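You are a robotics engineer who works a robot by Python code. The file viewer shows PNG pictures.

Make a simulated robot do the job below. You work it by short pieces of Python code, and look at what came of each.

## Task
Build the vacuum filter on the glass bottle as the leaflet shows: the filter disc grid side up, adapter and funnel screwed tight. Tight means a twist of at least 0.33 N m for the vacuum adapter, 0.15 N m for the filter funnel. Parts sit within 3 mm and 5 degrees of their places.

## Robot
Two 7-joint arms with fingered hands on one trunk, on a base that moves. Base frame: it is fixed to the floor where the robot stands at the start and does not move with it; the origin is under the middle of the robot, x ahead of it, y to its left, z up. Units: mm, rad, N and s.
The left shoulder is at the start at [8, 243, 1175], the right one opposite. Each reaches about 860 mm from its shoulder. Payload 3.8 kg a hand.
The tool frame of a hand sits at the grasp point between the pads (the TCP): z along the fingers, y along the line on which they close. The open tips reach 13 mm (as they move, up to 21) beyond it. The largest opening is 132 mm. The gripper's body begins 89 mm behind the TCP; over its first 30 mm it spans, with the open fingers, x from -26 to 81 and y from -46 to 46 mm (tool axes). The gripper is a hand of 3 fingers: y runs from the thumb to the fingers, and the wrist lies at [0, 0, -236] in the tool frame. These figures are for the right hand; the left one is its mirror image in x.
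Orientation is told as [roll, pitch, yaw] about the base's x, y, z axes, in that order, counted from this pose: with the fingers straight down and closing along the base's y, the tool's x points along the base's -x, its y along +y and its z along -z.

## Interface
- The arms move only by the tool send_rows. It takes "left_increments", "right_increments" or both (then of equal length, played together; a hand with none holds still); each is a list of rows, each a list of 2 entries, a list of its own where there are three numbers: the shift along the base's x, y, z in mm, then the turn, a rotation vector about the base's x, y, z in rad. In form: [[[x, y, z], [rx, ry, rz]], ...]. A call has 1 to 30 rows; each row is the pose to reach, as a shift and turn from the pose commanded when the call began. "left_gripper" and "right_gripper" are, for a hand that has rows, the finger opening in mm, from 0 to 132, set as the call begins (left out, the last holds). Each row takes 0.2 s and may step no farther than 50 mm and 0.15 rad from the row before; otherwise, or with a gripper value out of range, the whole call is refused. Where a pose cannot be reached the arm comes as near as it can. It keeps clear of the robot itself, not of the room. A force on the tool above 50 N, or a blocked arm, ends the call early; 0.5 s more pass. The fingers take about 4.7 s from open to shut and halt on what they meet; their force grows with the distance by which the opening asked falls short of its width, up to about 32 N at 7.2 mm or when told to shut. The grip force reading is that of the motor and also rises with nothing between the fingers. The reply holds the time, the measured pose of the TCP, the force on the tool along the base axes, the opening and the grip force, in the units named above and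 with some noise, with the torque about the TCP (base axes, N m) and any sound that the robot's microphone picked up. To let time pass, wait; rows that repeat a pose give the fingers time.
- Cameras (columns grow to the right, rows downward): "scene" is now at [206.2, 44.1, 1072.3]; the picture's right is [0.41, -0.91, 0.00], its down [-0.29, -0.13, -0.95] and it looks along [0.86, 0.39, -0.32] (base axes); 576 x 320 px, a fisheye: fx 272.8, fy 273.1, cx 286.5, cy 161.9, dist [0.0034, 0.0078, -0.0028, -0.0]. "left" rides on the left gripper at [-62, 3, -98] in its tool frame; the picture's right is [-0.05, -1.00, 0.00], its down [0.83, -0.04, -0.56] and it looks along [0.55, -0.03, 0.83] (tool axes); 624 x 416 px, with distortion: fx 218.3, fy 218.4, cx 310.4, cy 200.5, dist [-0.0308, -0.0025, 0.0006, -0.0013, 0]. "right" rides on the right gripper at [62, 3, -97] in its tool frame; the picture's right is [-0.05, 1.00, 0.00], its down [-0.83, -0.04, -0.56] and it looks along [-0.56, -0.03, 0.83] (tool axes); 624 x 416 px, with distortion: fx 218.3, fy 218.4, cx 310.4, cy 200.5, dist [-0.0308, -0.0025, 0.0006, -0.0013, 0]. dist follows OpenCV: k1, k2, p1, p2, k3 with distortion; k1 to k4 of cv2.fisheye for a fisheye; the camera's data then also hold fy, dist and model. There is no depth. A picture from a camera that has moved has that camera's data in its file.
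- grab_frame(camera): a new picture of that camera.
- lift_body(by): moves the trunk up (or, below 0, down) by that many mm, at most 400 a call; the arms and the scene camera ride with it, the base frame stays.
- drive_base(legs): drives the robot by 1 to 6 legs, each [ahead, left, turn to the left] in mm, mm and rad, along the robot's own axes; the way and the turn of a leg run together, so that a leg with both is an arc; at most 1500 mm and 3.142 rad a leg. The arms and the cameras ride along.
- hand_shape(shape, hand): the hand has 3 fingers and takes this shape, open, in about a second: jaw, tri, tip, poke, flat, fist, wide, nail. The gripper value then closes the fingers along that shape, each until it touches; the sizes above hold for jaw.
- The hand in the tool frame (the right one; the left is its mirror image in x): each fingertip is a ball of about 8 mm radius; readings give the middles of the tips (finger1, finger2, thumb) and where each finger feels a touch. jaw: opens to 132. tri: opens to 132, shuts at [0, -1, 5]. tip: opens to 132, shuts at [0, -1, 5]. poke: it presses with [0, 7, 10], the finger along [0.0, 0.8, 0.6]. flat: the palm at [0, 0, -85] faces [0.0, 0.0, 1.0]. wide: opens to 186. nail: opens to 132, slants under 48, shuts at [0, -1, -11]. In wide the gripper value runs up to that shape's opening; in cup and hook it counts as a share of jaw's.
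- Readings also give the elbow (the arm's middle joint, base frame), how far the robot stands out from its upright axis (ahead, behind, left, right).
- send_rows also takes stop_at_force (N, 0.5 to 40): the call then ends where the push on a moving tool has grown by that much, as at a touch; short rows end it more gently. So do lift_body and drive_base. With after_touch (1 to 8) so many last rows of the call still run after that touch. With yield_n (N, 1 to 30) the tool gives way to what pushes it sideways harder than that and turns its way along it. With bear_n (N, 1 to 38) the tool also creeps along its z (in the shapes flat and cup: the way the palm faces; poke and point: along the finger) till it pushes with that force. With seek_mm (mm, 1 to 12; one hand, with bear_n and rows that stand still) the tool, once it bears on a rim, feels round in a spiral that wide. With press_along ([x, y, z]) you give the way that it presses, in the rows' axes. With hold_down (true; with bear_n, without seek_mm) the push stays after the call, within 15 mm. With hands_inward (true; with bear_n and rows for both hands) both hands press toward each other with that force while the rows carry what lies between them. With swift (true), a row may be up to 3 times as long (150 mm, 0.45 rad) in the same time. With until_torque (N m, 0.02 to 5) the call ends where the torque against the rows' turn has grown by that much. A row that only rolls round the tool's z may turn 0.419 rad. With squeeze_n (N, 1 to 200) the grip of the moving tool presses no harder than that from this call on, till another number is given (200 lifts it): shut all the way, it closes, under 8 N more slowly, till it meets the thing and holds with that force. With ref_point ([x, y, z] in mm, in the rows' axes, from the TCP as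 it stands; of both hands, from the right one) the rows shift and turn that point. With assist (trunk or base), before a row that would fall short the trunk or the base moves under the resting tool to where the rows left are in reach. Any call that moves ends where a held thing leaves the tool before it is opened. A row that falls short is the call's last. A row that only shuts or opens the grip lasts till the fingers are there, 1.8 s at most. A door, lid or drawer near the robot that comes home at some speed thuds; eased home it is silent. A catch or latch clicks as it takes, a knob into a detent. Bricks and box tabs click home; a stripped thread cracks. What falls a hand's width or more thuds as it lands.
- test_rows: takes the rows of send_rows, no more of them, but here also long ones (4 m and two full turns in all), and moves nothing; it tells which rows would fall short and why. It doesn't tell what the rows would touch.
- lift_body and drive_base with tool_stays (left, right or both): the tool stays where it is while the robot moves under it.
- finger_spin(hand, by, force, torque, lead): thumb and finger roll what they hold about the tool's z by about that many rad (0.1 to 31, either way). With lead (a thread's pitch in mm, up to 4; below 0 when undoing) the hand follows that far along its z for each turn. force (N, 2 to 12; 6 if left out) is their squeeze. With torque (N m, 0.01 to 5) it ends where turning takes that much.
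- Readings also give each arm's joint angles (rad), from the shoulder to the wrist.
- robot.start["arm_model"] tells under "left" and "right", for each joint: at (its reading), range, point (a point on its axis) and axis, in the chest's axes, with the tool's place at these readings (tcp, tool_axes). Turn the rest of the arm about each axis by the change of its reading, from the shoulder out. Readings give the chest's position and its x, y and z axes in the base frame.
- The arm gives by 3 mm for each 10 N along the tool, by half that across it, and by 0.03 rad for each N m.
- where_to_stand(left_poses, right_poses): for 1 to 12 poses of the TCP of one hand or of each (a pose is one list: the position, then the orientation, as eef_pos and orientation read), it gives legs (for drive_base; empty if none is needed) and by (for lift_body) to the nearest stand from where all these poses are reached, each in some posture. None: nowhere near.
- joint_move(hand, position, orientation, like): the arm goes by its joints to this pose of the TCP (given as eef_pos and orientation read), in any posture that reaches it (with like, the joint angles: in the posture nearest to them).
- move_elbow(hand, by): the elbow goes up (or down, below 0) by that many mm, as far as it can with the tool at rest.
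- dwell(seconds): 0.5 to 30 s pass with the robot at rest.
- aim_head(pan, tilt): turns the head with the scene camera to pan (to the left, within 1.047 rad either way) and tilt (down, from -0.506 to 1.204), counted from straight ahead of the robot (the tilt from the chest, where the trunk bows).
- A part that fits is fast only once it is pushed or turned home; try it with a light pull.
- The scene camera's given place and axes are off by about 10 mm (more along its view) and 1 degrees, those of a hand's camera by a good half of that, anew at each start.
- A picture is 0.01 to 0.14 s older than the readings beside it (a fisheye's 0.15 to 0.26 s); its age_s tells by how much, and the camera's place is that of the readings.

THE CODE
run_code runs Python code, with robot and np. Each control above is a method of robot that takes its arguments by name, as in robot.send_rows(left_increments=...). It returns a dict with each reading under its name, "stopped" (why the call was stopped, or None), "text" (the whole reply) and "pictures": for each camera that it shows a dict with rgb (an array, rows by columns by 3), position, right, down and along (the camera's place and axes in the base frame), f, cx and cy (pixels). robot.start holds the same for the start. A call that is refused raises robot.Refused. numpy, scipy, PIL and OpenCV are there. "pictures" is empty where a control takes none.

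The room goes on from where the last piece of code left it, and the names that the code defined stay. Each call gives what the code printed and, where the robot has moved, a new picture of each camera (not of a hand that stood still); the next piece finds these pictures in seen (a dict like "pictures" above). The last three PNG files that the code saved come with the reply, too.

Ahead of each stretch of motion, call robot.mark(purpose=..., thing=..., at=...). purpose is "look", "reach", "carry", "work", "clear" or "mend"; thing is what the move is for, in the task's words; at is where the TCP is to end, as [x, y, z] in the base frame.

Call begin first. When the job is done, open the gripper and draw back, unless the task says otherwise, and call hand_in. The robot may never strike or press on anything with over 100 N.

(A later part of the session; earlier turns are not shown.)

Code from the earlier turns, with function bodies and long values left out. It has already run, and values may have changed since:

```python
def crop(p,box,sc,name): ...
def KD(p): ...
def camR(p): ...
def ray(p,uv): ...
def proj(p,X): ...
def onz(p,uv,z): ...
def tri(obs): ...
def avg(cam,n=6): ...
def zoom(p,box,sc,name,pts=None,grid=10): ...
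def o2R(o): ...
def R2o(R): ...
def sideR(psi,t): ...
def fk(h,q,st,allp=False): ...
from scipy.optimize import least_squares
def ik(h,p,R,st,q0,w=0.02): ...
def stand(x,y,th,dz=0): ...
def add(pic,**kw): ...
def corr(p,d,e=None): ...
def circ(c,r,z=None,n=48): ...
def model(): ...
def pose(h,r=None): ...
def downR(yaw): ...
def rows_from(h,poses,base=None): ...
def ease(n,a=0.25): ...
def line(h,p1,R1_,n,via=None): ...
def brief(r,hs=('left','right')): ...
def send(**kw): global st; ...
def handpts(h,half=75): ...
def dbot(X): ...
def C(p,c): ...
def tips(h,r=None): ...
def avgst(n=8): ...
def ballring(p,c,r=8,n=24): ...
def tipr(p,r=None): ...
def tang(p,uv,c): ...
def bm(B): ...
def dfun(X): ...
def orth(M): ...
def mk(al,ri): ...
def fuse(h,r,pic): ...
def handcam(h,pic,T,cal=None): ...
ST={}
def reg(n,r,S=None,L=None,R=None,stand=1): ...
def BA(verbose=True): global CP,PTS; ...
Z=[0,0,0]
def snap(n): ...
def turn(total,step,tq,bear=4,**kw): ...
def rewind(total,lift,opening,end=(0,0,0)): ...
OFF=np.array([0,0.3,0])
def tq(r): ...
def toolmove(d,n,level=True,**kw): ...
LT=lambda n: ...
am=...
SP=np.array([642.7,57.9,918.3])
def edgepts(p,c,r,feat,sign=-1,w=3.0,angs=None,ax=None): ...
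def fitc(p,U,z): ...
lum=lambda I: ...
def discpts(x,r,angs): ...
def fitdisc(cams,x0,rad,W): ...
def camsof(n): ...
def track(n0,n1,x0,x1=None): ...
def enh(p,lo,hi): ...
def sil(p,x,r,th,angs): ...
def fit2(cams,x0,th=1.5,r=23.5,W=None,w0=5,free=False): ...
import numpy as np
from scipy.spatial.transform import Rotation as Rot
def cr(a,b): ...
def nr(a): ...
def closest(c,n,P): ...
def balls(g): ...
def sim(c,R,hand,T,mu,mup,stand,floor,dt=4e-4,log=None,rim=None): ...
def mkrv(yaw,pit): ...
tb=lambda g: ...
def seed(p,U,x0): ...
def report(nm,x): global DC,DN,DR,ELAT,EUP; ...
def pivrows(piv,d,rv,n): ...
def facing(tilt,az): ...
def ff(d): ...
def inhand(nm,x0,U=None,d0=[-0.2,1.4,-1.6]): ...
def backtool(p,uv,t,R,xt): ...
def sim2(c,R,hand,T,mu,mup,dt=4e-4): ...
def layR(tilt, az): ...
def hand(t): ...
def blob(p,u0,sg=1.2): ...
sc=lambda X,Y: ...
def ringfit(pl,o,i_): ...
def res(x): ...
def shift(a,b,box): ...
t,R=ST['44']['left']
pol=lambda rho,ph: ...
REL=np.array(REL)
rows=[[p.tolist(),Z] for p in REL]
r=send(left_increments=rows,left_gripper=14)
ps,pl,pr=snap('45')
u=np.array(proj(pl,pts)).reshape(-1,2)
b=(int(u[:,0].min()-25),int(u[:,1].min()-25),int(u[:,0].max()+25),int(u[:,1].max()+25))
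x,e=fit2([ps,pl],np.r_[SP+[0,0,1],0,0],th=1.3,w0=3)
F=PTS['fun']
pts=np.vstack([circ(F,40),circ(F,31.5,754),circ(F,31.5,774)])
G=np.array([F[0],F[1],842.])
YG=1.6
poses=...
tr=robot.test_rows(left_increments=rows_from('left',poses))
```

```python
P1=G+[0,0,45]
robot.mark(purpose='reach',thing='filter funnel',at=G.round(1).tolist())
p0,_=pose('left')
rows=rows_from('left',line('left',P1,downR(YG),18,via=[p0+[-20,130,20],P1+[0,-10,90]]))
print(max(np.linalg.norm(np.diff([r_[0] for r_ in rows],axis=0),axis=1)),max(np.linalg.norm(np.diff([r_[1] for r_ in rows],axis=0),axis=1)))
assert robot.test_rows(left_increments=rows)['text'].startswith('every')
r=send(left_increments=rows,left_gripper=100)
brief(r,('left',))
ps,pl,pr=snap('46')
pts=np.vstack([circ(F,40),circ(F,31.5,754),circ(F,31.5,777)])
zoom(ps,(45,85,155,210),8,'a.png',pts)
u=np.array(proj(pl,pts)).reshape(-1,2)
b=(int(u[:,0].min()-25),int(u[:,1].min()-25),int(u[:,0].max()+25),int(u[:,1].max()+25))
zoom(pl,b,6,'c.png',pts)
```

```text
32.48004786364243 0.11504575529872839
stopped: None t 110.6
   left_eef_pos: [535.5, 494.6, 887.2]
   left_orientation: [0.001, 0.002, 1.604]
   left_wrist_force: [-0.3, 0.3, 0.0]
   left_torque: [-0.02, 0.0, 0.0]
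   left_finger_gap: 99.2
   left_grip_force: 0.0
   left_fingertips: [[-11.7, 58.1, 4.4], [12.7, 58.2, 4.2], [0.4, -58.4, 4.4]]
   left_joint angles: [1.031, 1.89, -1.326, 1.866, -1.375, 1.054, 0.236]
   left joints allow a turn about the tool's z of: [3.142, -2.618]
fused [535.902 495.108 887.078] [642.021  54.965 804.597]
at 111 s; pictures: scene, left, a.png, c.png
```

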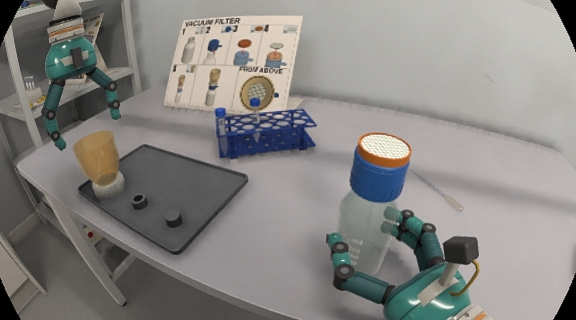

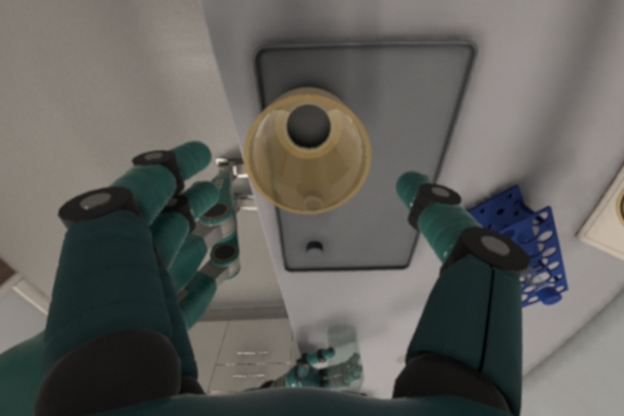

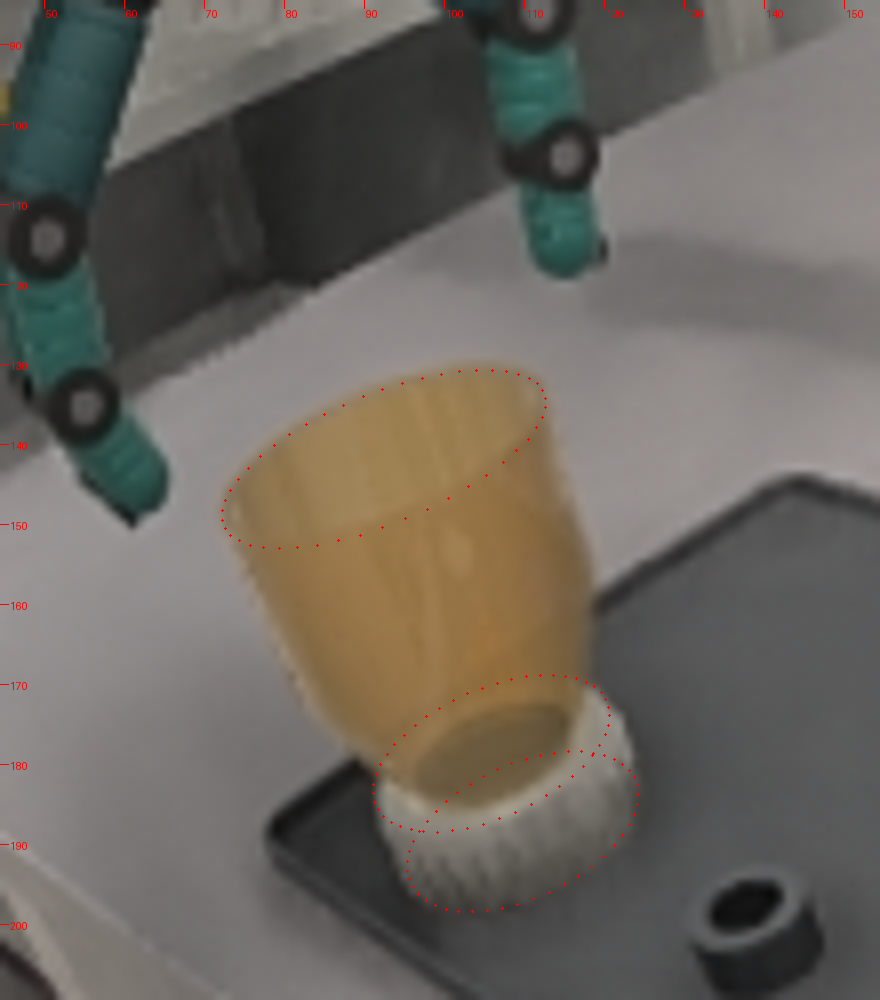

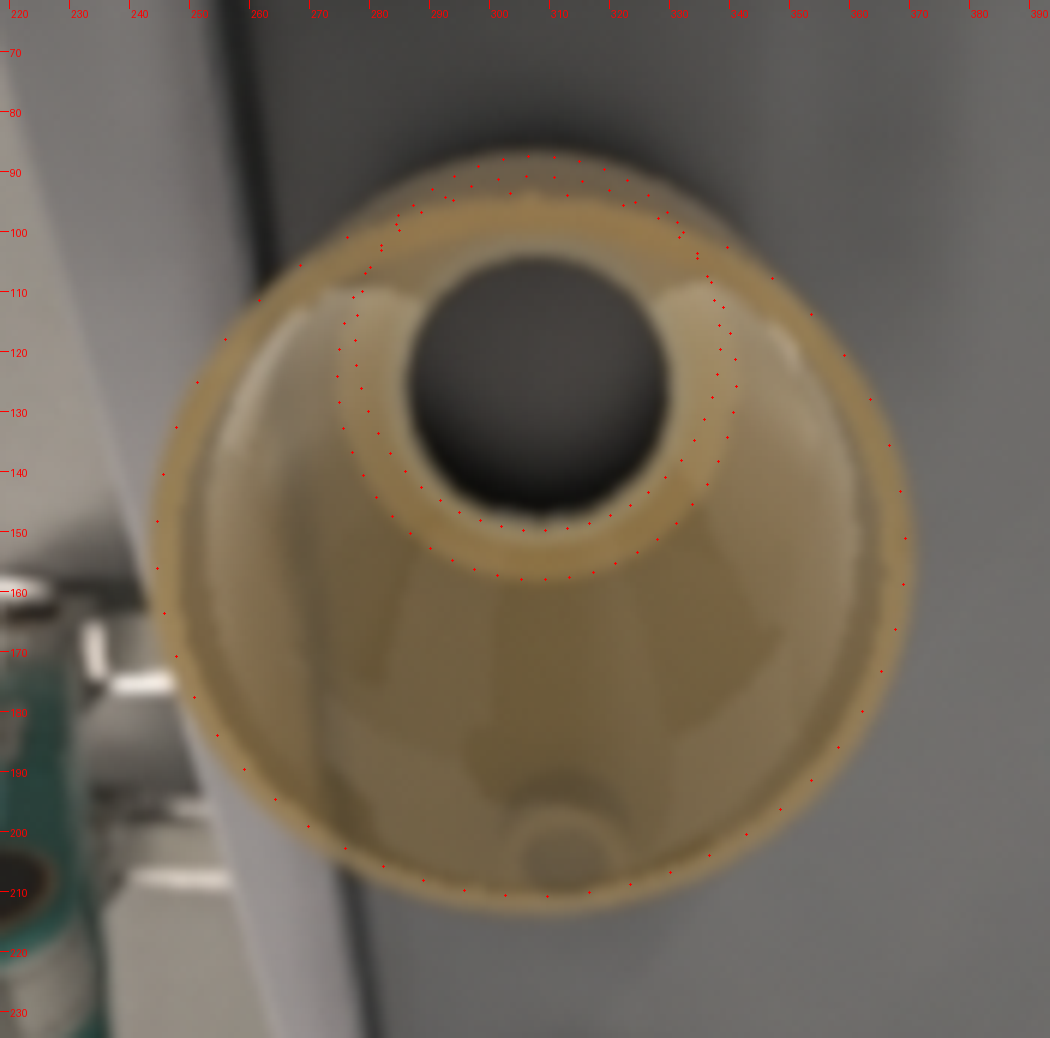

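```python
yel=lambda I:I[...,0]-I[...,2]
U=edgepts(pl,[F[0],F[1]-1,857],41,yel,sign=-1,w=3);xr,e=fitc(pl,U,857);print('rim',xr,e,len(U))
for z in (774,777,780):
    U2=edgepts(pl,[F[0],F[1]-1,777],21,yel,sign=1,w=3);xh,e=fitc(pl,U2,z);print('throat',z,xh,e,len(U2))
for z in (855,857,859):
    U3=edgepts(ps,[F[0],F[1],857],41,yel,sign=-1,w=5,angs=np.linspace(-0.1,2.9,30));print('scene rim',z,fitc(ps,U3,z),fitc(pl,U,z)[0])
```

```text
rim [536.034 494.369  40.901] 0.09897297116860315 72
throat 774 [536.191 494.111  21.214] 0.15811804700037158 72
throat 777 [536.139 494.943  20.917] 0.15740312945148105 72
throat 780 [536.088 495.776  20.619] 0.1566655275175357 72
scene rim 855 (array([537.221, 500.119,  40.855]), np.float64(0.3116825454396661)) [536.088 493.464  41.529]
scene rim 857 (array([535.831, 495.011,  40.414]), np.float64(0.3088737691063095)) [536.034 494.369  40.901]
scene rim 859 (array([534.441, 489.903,  39.972]), np.float64(0.30603374039352715)) [535.981 495.274  40.273]
at 111 s; pictures: none, as the robot has not moved
```

```python
FUN=np.array([536.05,494.45,857.1]);t,R=ST['46']['left']
# balls at (+-12, g/2+8) and (0,-g/2-9): centre of a r=40 cup lies 0.75 mm towards the thumb
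G=np.array([FUN[0],FUN[1],830.])-R@np.array([0,-0.0,0])
d=G-t
rows=[[[d[0]*min(1,2*k),d[1]*min(1,2*k),d[2]*k],Z] for k in ease(7)]
r=send(left_increments=rows,left_gripper=92)
brief(r,('left',))
if r['stopped'] is None and np.linalg.norm(r['left_wrist_force'])<2.5:
    r=send(left_increments=[[Z,Z]],left_gripper=0,squeeze_n=15)
    brief(r,('left',))
ps,pl,pr=snap('47')
pts=np.vstack([circ(FUN,40.8),circ(FUN,21,775.3)])
zoom(ps,(45,85,155,210),8,'a.png',pts)
u=np.array(proj(pl,pts)).reshape(-1,2)
b=(int(u[:,0].min()-35),int(u[:,1].min()-25),int(u[:,0].max()+35),int(u[:,1].max()+25))
zoom(pl,b,4,'c.png',pts)
```

```text
stopped: None t 112.3
   left_eef_pos: [535.5, 494.1, 831.0]
   left_orientation: [0.001, 0.002, 1.604]
   left_wrist_force: [-0.3, 0.6, 0.8]
   left_torque: [-0.04, 0.0, 0.0]
   left_finger_gap: 91.1
   left_grip_force: 0.0
   left_fingertips: [[-12.1, 54.4, 5.7], [11.5, 54.4, 4.9], [-0.5, -54.9, 5.0]]
   left_joint angles: [0.951, 1.792, -1.367, 1.819, -1.449, 0.937, 0.271]
   left joints allow a turn about the tool's z of: [3.142, -2.618]
stopped: None t 114.0
   left_eef_pos: [535.6, 494.2, 831.1]
   left_orientation: [0.0, 0.002, 1.604]
   left_wrist_force: [-0.2, -0.4, -0.3]
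   left_mean force: [0.0, -0.11, -0.04]
   left_torque: [0.03, -0.02, -0.04]
   left_finger_gap: 70.2
   left_grip_force: 15.0
   left_fingertips: [[-12.0, 42.3, 4.5], [11.9, 42.1, 5.1], [0.2, -46.7, 4.0]]
   left_touch: [[-10.2, 36.4, 5.2], [10.2, 35.8, 4.4], [-0.7, -39.5, 4.4]]
   left_joint angles: [0.951, 1.792, -1.367, 1.819, -1.45, 0.937, 0.271]
   left joints allow a turn about the tool's z of: [3.142, -2.618]
fused [535.36  493.991 830.436] [642.101  54.947 804.639]
at 114 s; pictures: scene, left, a.png, c.png
```

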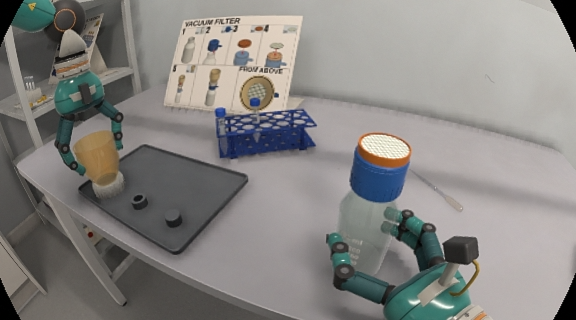

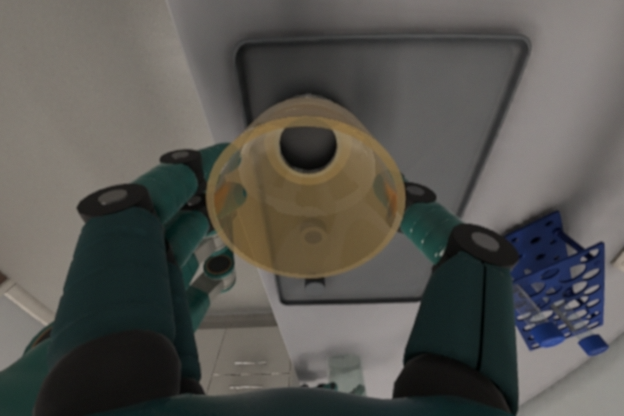

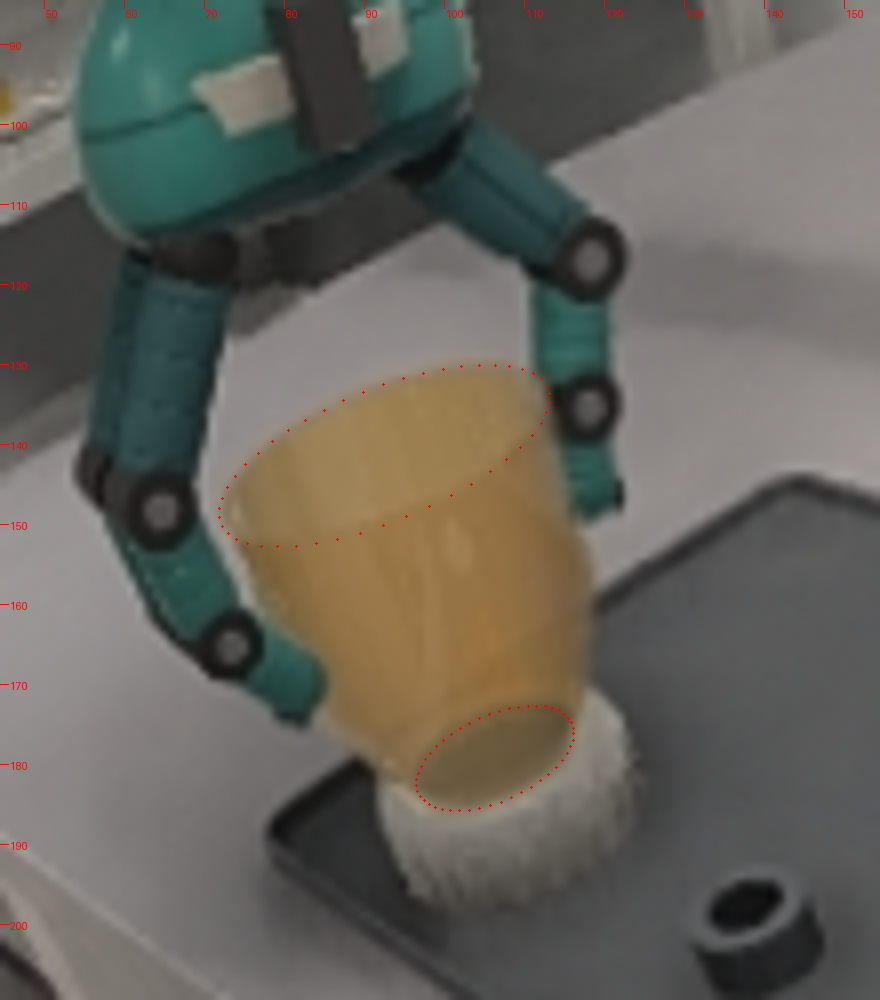

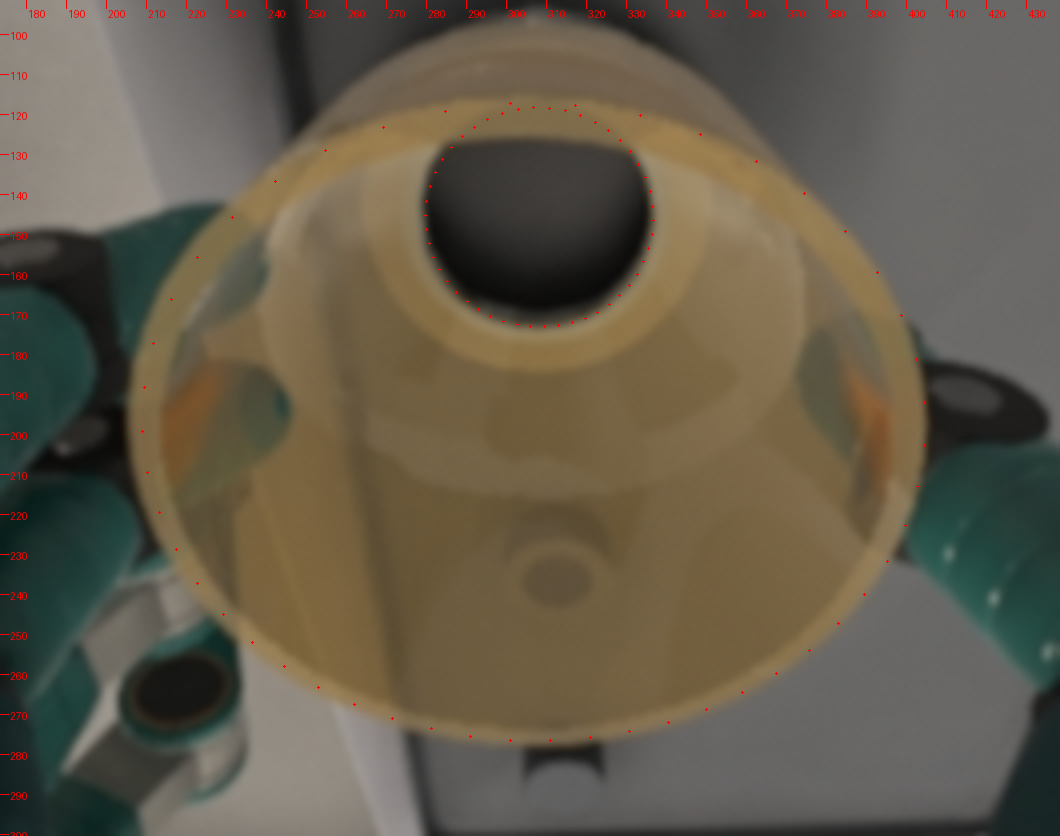

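```python
def funfit(n,c0=(0,-0.5,-27),h0=(0,-0.5,55),show=None):
    p=LT(n)
    U=edgepts(p,c0,41,yel,sign=-1,w=3)
    f=least_squares(lambda x:np.hypot(*(onz(p,U,x[2])[:,:2]-x[:2]).T)-41.1,c0,loss='cauchy',f_scale=0.2)
    return f.x,np.median(abs(f.fun))
print('rim in tool',funfit('47'))
p=LT('47');U2=edgepts(p,[0,-0.5,55],21,yel,sign=1,w=3,angs=np.linspace(-2.1,2.1,40));print('throat in tool',fitc(p,U2,55.1))
AX=np.array([643.2,57.8])
P2=np.r_[AX,1010.]
robot.mark(purpose='carry',thing='filter funnel',at=[643.2,57.8,985.])
p0,_=pose('left')
poses=line('left',P2,downR(3.0),20,via=[p0+[0,0,150],p0+[10,-60,230],P2+[-15,60,45]])
# no turning until the collar is off the tray
R0=pose('left')[1];v=Rot.from_matrix(downR(3.0)@R0.T).as_rotvec();kk=np.r_[0,0,ease(18)]
poses=[(p_,Rot.from_rotvec(v*k).as_matrix()@R0) for (p_,_),k in zip(poses,kk)]
print(np.array([p_ for p_,_ in poses]).round(0).tolist())
rows=rows_from('left',poses)
print(max(np.linalg.norm(np.diff([r_[0] for r_ in rows],axis=0),axis=1)),max(np.linalg.norm(np.diff([r_[1] for r_ in rows],axis=0),axis=1)))
assert robot.test_rows(left_increments=rows)['text'].startswith('every')
r=send(left_increments=rows)
brief(r,('left',))
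ps,pl,pr=snap('48')
print('rim in tool',funfit('48'))
t,R=ST['48']['left']
def funpts(t,R,o=(0,-0.5)): return np.vstack([circ([*o,-27],41),circ([*o,55.1],21),circ([*o,55],31.5),circ([*o,76.5],31.5)])@R.T+t
pts=np.vstack([funpts(t,R),circ(SP,26.3,920.3)])
zoom(ps,(330,60,450,180),8,'a.png',pts)
zoom(pl,(250,80,370,200),8,'c.png',pts)
```

```text
rim in tool (array([ -0.727,  -0.027, -27.382]), np.float64(0.12008411493114224))
throat in tool (array([-0.99 , -0.067, 21.271]), np.float64(0.16335681358838094))
[[536.0, 494.0, 835.0], [536.0, 494.0, 846.0], [536.0, 493.0, 865.0], [537.0, 489.0, 892.0], [539.0, 479.0, 925.0], [543.0, 460.0, 957.0], [549.0, 433.0, 984.0], [557.0, 401.0, 1003.0], [565.0, 367.0, 1017.0], [574.0, 331.0, 1027.0], [583.0, 294.0, 1033.0], [592.0, 257.0, 1037.0], [602.0, 220.0, 1038.0], [611.0, 183.0, 1038.0], [621.0, 146.0, 1035.0], [629.0, 113.0, 1030.0], [635.0, 88.0, 1024.0], [640.0, 71.0, 1017.0], [642.0, 61.0, 1012.0], [643.0, 58.0, 1010.0]]
38.19230417213164 0.10298369449710584
stopped: None t 118.5
   left_eef_pos: [643.3, 58.0, 1007.5]
   left_orientation: [0.004, -0.005, 3.001]
   left_wrist_force: [0.9, 1.1, -1.6]
   left_torque: [0.03, 0.04, 0.01]
   left_finger_gap: 69.6
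   left_grip_force: 15.0
   left_fingertips: [[-12.0, 42.3, 4.5], [11.8, 40.5, 5.6], [-0.3, -44.7, 4.1]]
   left_touch: [[-10.0, 36.3, 4.9], [10.1, 35.4, 5.1], [-0.5, -40.3, 4.0]]
   left_joint angles: [1.669, 0.862, -1.197, 1.803, -1.454, 1.628, 2.728]
   left joints allow a turn about the tool's z of: [5.585, -0.175]
fused [ 642.72    58.665 1008.074] [642.245  54.865 804.639]
rim in tool (array([ -0.713,  -0.077, -27.219]), np.float64(0.1322343340079648))
at 118 s; pictures: scene, left, a.png, c.png
```

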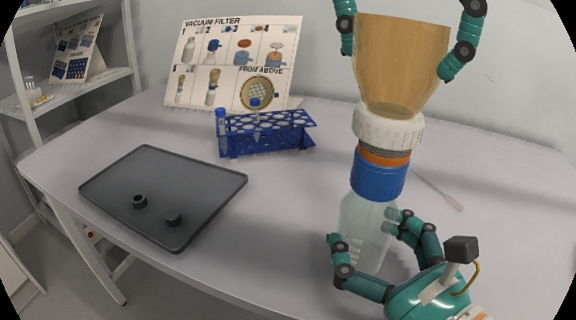

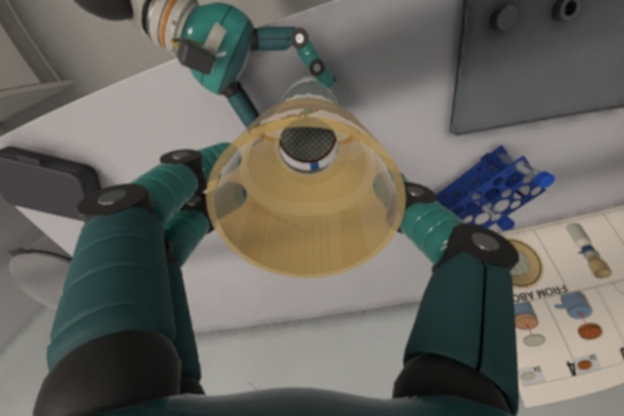

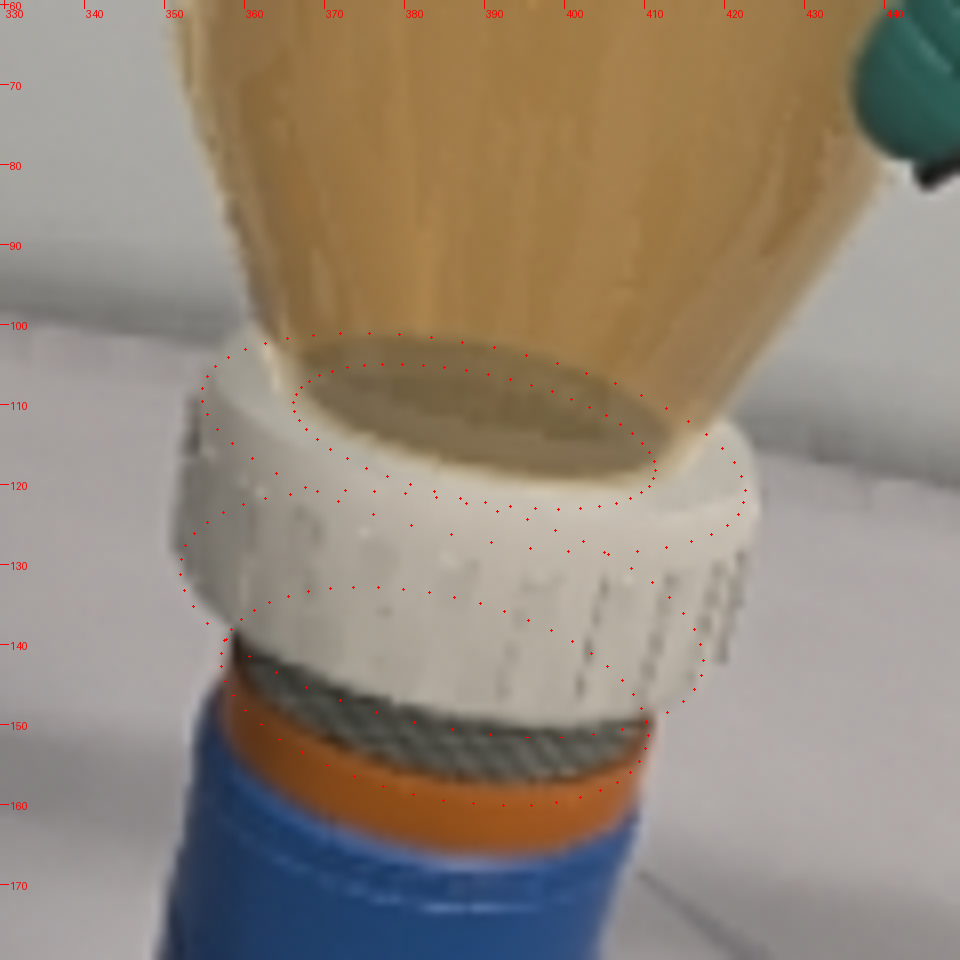

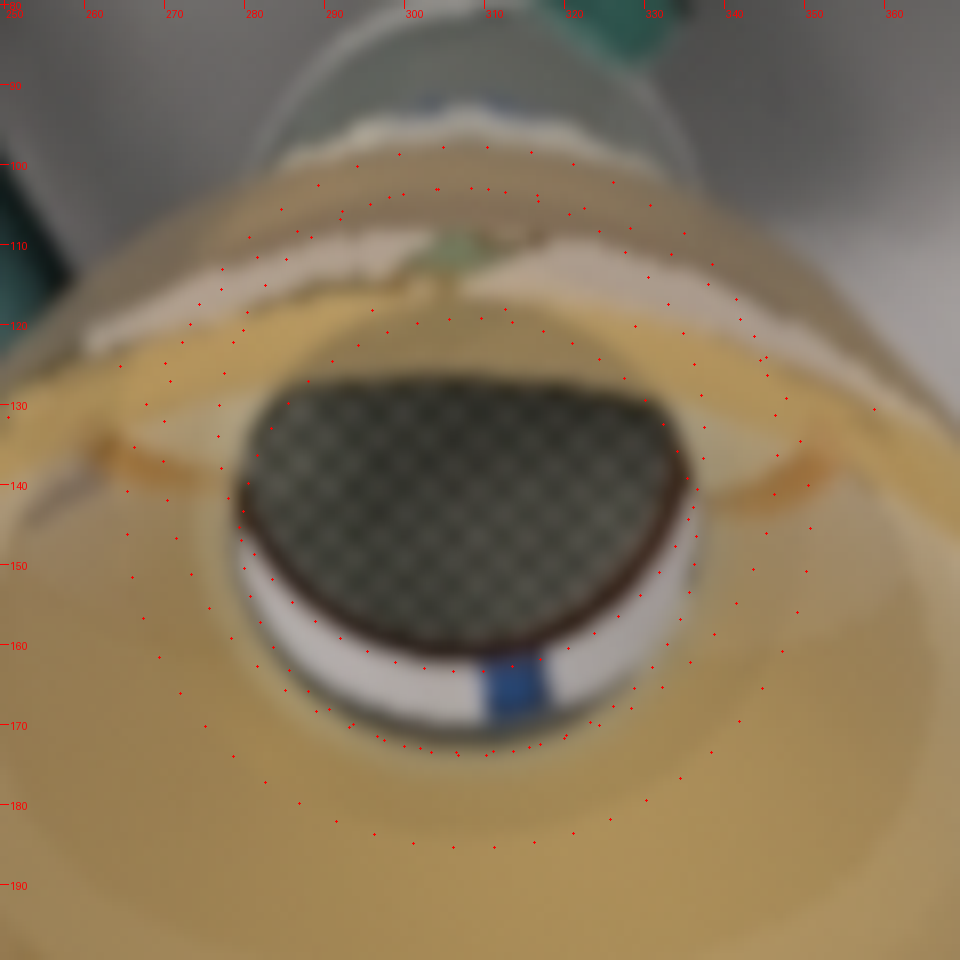

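```python
p=LT('48')
U2=edgepts(p,[-1,0,55],21.2,yel,sign=1,w=2.5,angs=np.linspace(-2.0,2.0,40));print('throat in tool',fitc(p,U2,55.1))
zt=(R.T@(np.r_[SP[:2],920.3]-t));print('plate model in tool',zt)
lum=lambda I:I.mean(2)
U3=edgepts(p,[zt[0]-.7,zt[1],zt[2]],26.3,lum,sign=1,w=2,angs=np.linspace(-1.05,1.05,30))
for z in (zt[2]-1.5,zt[2],zt[2]+1.5):
    f=least_squares(lambda x:np.hypot(*(onz(p,U3,z)[:,:2]-x[:2]).T)-26.3,zt[:2],loss='cauchy',f_scale=.2);print('plate in tool',z,f.x,np.median(abs(f.fun)))
print(R@[0,0,1])
pts=np.vstack([funpts(t,R,(-.8,0)),circ(SP,26.3,920.3),am()])
u=np.array(proj(pr,pts)).reshape(-1,2);print(u.min(0),u.max(0))
zoom(pr,(150,0,470,240),3,'a.png',pts,grid=20)
zoom(ps,(310,0,500,320),3.5,'b.png',pts,grid=20)
```

```text
throat in tool (array([-1.514, -0.048, 21.784]), np.float64(0.19206457055314807))
plate model in tool [ 0.431  0.524 87.775]
plate in tool 86.27506214535508 [-1.487  0.615] 0.11679708959755253
plate in tool 87.77506214535508 [-0.803  0.647] 0.09485517264479881
plate in tool 89.27506214535508 [-0.116  0.675] 0.08127052440864269
[-0.004 -0.002 -1.   ]
[-1.865e+09 -9.400e+13] [2.147e+19 1.742e+20]
at 118 s; pictures: a.png, b.png
```

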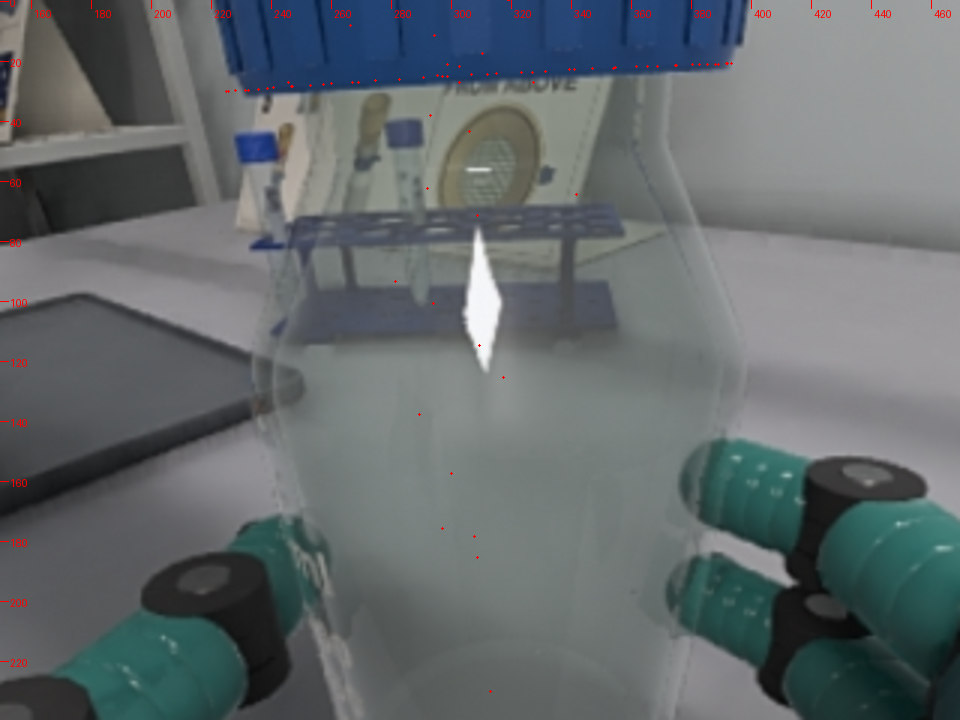

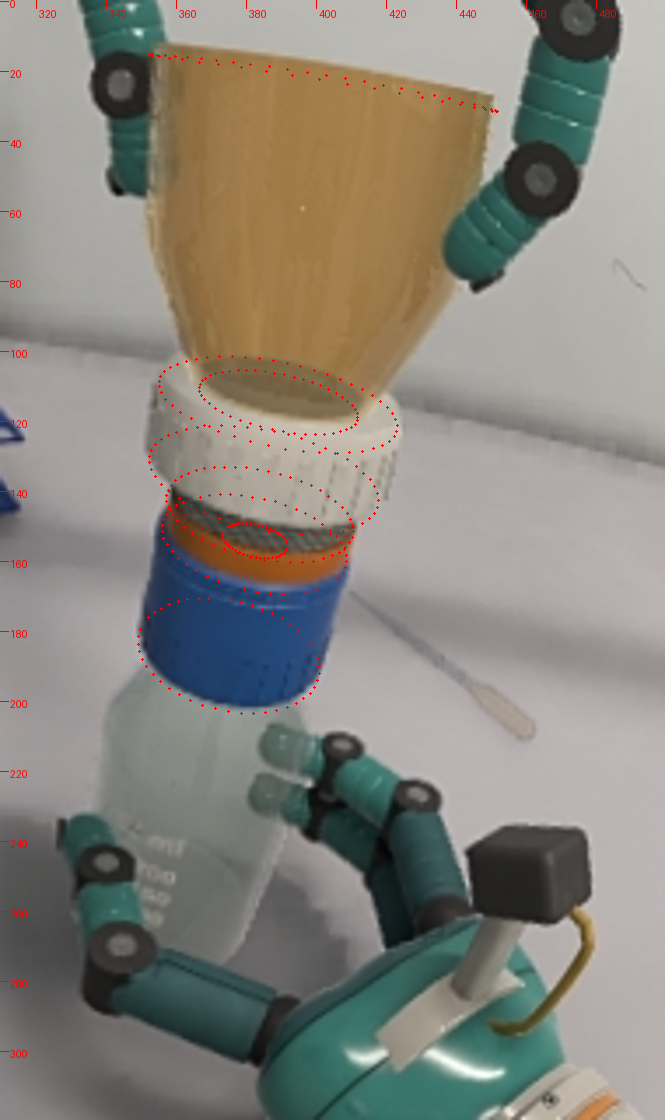

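```python
dxy=np.array([0.35,-0.85])
zs=np.cumsum([2,3,3,2.5,2.5,2.5,2.5,2.2,2,2,1.8,1.8,1.8,1.8,1.8,1.8])
rows=[[[*(dxy*min(1,(i+1)/2)),-z],Z] for i,z in enumerate(zs)]
r=send(left_increments=rows,stop_at_force=3)
brief(r)
ps,pl,pr=snap('49')
print('rim in tool',funfit('49'))
t,R=ST['49']['left']
pts=np.vstack([funpts(t,R,(-.8,0)),circ(SP,26.3,920.3),am()])
zoom(ps,(330,90,450,210),8,'a.png')
zoom(pl,(250,80,370,200),8,'c.png')
```

```text
stopped: stopped in row 12 (left hand): the force on the tool changed by as much as was asked; the commanded pose now lies on the row's line, as far along as the tool got t 121.4
   left_eef_pos: [644.0, 57.2, 986.3]
   left_orientation: [0.002, -0.005, 2.999]
   left_wrist_force: [0.4, 0.7, 0.5]
   left_torque: [0.08, 0.01, 0.03]
   left_finger_gap: 69.4
   left_grip_force: 15.3
   left_fingertips: [[-12.0, 42.3, 4.5], [11.8, 40.5, 5.6], [-0.3, -45.8, 3.9]]
   left_touch: [[-9.9, 36.1, 4.8], [9.8, 36.2, 5.2], [-1.0, -39.6, 3.9]]
   left_joint angles: [1.634, 0.848, -1.22, 1.808, -1.497, 1.595, 2.731]
   right_eef_pos: [641.3, 55.0, 804.6]
   right_orientation: [-0.031, 1.471, -2.275]
   right_wrist_force: [-0.1, -0.5, 0.2]
   right_torque: [-0.02, -0.03, 0.0]
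   right_finger_gap: 61.1
   right_grip_force: 30.0
   right_fingertips: [[12.4, 37.2, 5.5], [-11.5, 38.3, 4.8], [0.0, -41.7, 3.9]]
   right_touch: [[10.9, 33.2, 5.0], [-11.9, 32.2, 4.9], [0.0, -35.6, 4.1]]
   right_joint angles: [0.291, 0.297, -0.747, 1.669, 0.997, -0.105, 0.864]
   left joints allow a turn about the tool's z of: [5.585, -0.175]
   stopped in row 12 (left hand): the force on the tool changed by as much as was asked; the commanded pose now lies on the row's line, as far along as the tool got
fused [643.526  58.094 985.477] [641.979  54.935 804.611]
rim in tool (array([ -1.001,  -0.281, -27.8  ]), np.float64(0.13884360285915776))
at 121 s; pictures: scene, left, a.png, c.png
```

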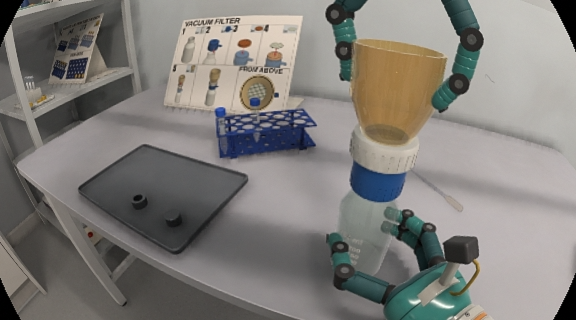

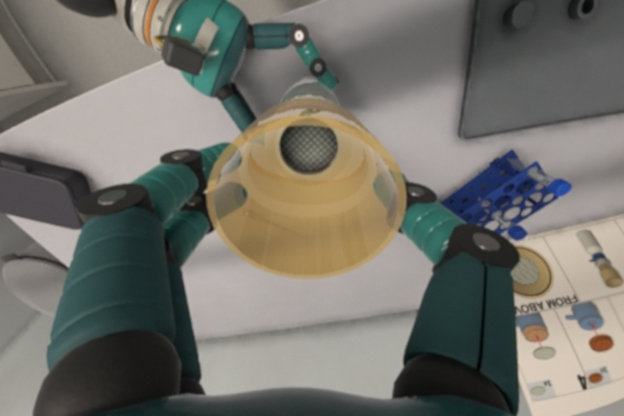

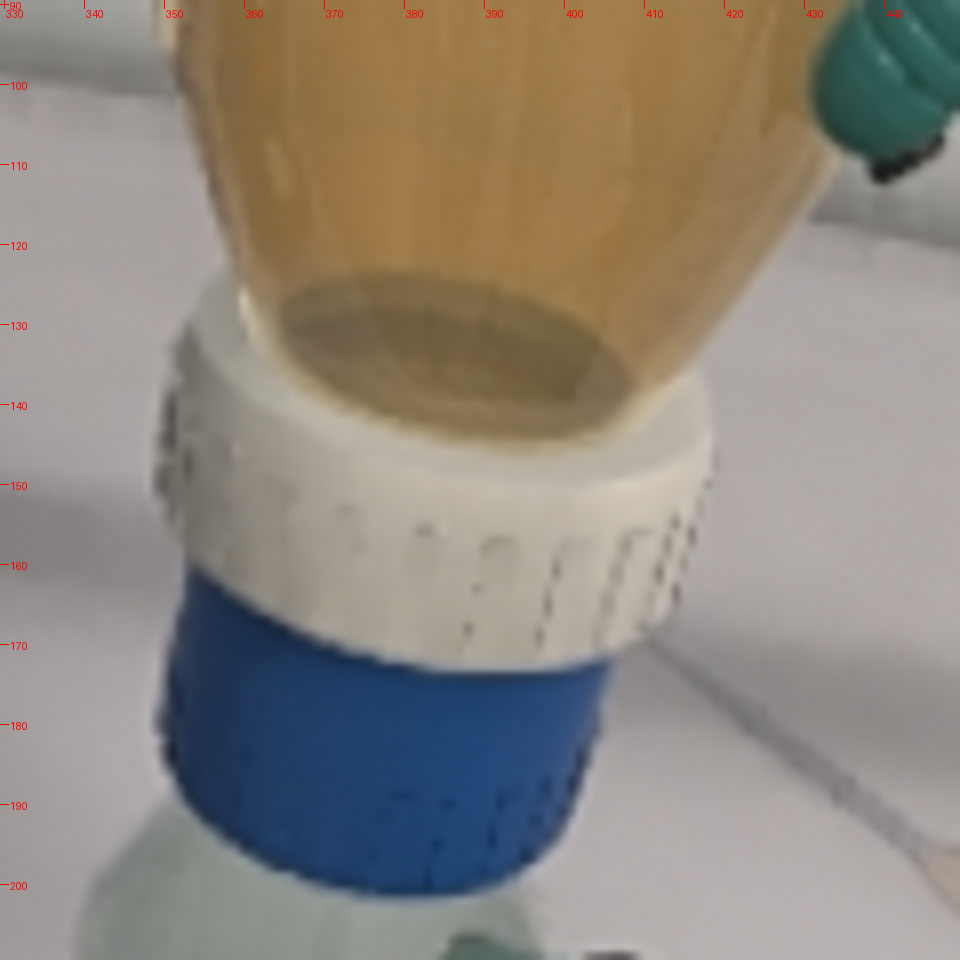

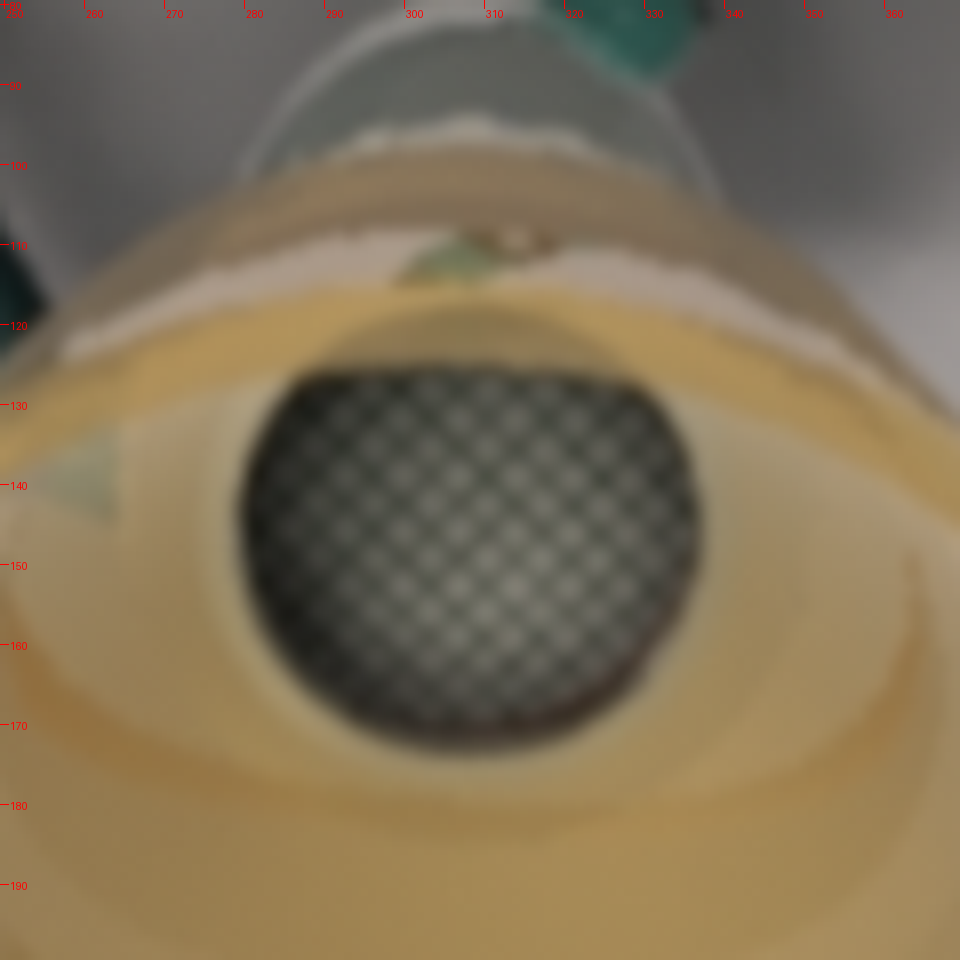

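```python
OFF=np.array([-0.7,-0.1,0.])
robot.mark(purpose='work',thing='filter funnel',at=[643.2,57.8,979.])
r=turn(2.8,0.14,0.11,bear=3)
brief(r);print('tq',tq(r))
ps,pl,pr=snap('50')
print('rim in tool',funfit('50'))
print('collar shift',shift('49','50',(362,120,410,146,0.1,1)),'adapter',shift('49','50',(346,178,410,206,0.1,0.1)))
zoom(ps,(330,90,450,210),8,'a.png')
zoom(pl,(250,80,370,200),8,'c.png')
```

```text
stopped: None t 125.9
   left_eef_pos: [642.4, 58.6, 983.1]
   left_orientation: [0.004, 0.0, 0.197]
   left_wrist_force: [0.1, 0.4, 0.5]
   left_torque: [-0.04, 0.02, 0.01]
   left_finger_gap: 69.4
   left_grip_force: 15.1
   left_fingertips: [[-12.0, 42.3, 4.5], [11.8, 40.5, 5.6], [-0.3, -45.8, 3.9]]
   left_touch: [[-10.4, 35.4, 4.9], [10.2, 35.5, 4.9], [-1.3, -39.5, 4.9]]
   left_joint angles: [1.585, 0.833, -1.161, 1.819, -1.534, 1.644, -0.058]
   right_eef_pos: [641.5, 55.0, 804.7]
   right_orientation: [-0.04, 1.472, -2.285]
   right_wrist_force: [0.3, 0.0, 0.2]
   right_torque: [0.0, -0.01, -0.02]
   right_finger_gap: 61.2
   right_grip_force: 29.6
   right_fingertips: [[12.4, 37.2, 5.5], [-11.5, 38.3, 4.8], [0.0, -41.7, 3.9]]
   right_touch: [[12.1, 33.3, 5.0], [-12.3, 33.0, 5.4], [-0.7, -35.4, 4.1]]
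   right_joint angles: [0.291, 0.297, -0.747, 1.667, 0.998, -0.103, 0.864]
   left joints allow a turn about the tool's z of: [2.793, -2.967]
tq 0.015
fused [641.872  58.146 983.121] [642.153  54.909 804.655]
rim in tool (array([ -0.908,  -0.189, -27.897]), np.float64(0.16547268593754794))
collar shift [0.159 1.707] adapter [ 0.312 -0.015]
at 126 s; pictures: scene, left, a.png, c.png
```

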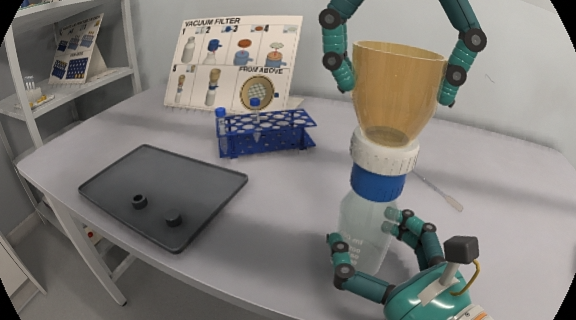

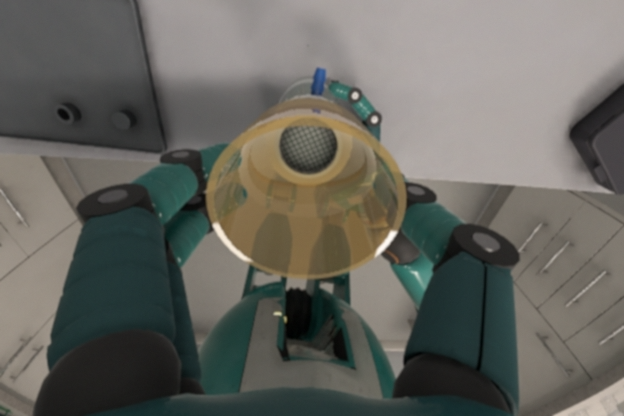

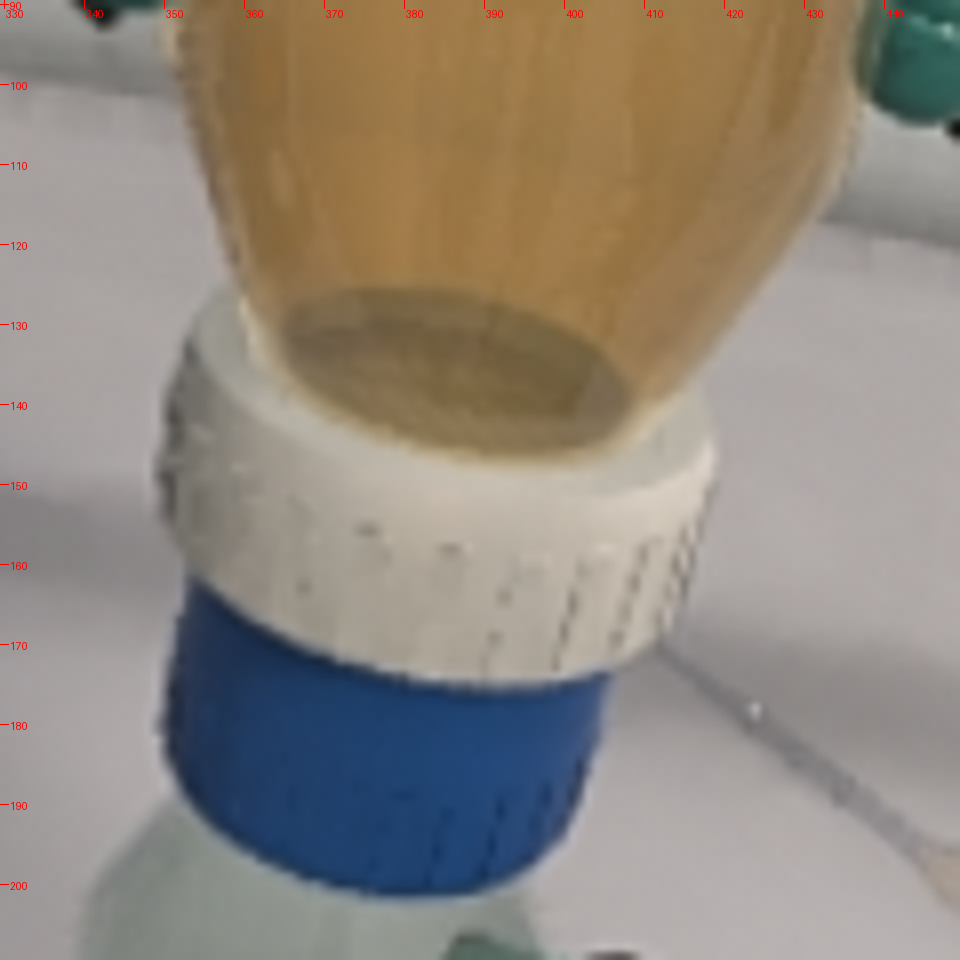

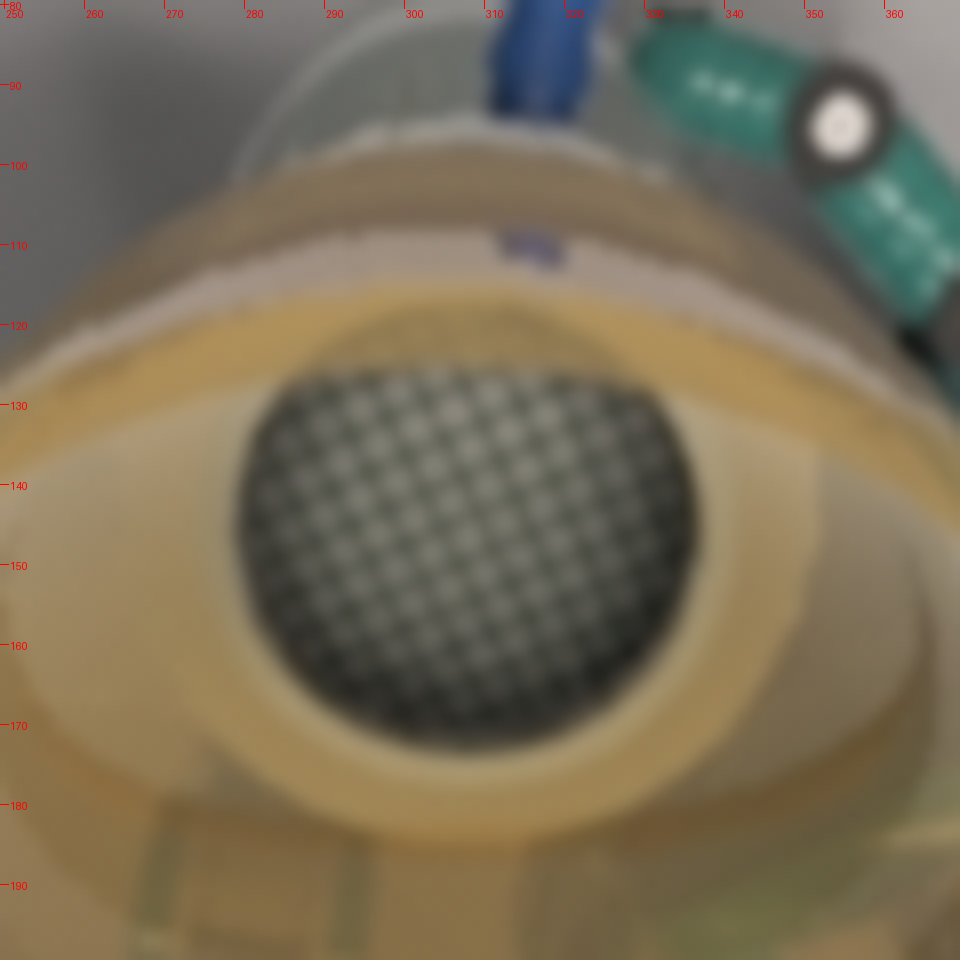

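```python
r=turn(2.7,0.11,0.10,bear=3)
brief(r);print('tq',tq(r))
ps,pl,pr=snap('51')
print('rim in tool',funfit('51'))
print('collar shift',shift('49','51',(362,120,410,146,0.1,3)),'adapter',shift('49','51',(346,181,410,206,0.1,0.1)))
zoom(ps,(330,90,450,210),8,'a.png')
zoom(pl,(250,80,370,200),8,'c.png')
```

```text
stopped: None t 131.3
   left_eef_pos: [644.2, 57.0, 979.8]
   left_orientation: [0.003, 0.004, -2.5]
   left_wrist_force: [0.8, -0.6, 1.0]
   left_torque: [0.02, -0.01, 0.01]
   left_finger_gap: 69.4
   left_grip_force: 15.5
   left_fingertips: [[-12.0, 42.3, 4.5], [11.8, 40.5, 5.6], [-0.3, -45.8, 3.9]]
   left_touch: [[-10.8, 36.1, 6.1], [10.1, 36.3, 5.0], [-1.0, -40.0, 4.0]]
   left_joint angles: [1.559, 0.826, -1.129, 1.817, -1.557, 1.662, -2.758]
   right_eef_pos: [641.2, 55.0, 804.7]
   right_orientation: [-0.025, 1.47, -2.273]
   right_wrist_force: [-1.9, -0.7, 0.1]
   right_torque: [0.0, -0.03, -0.04]
   right_finger_gap: 61.3
   right_grip_force: 30.4
   right_fingertips: [[12.4, 37.2, 5.5], [-11.5, 38.3, 4.8], [0.0, -41.7, 3.9]]
   right_touch: [[11.4, 32.7, 5.6], [-12.8, 32.8, 5.1], [0.2, -35.0, 4.8]]
   right_joint angles: [0.29, 0.297, -0.747, 1.667, 0.997, -0.103, 0.864]
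   left joints allow a turn about the tool's z of: [0.175, -5.76]
tq 0.025
fused [643.361  57.9   980.522] [641.926  54.861 804.659]
rim in tool (array([ -0.905,  -0.325, -27.847]), np.float64(0.16744337972967216))
collar shift [-0.697  3.494] adapter [-0.021  0.158]
at 131 s; pictures: scene, left, a.png, c.png
```

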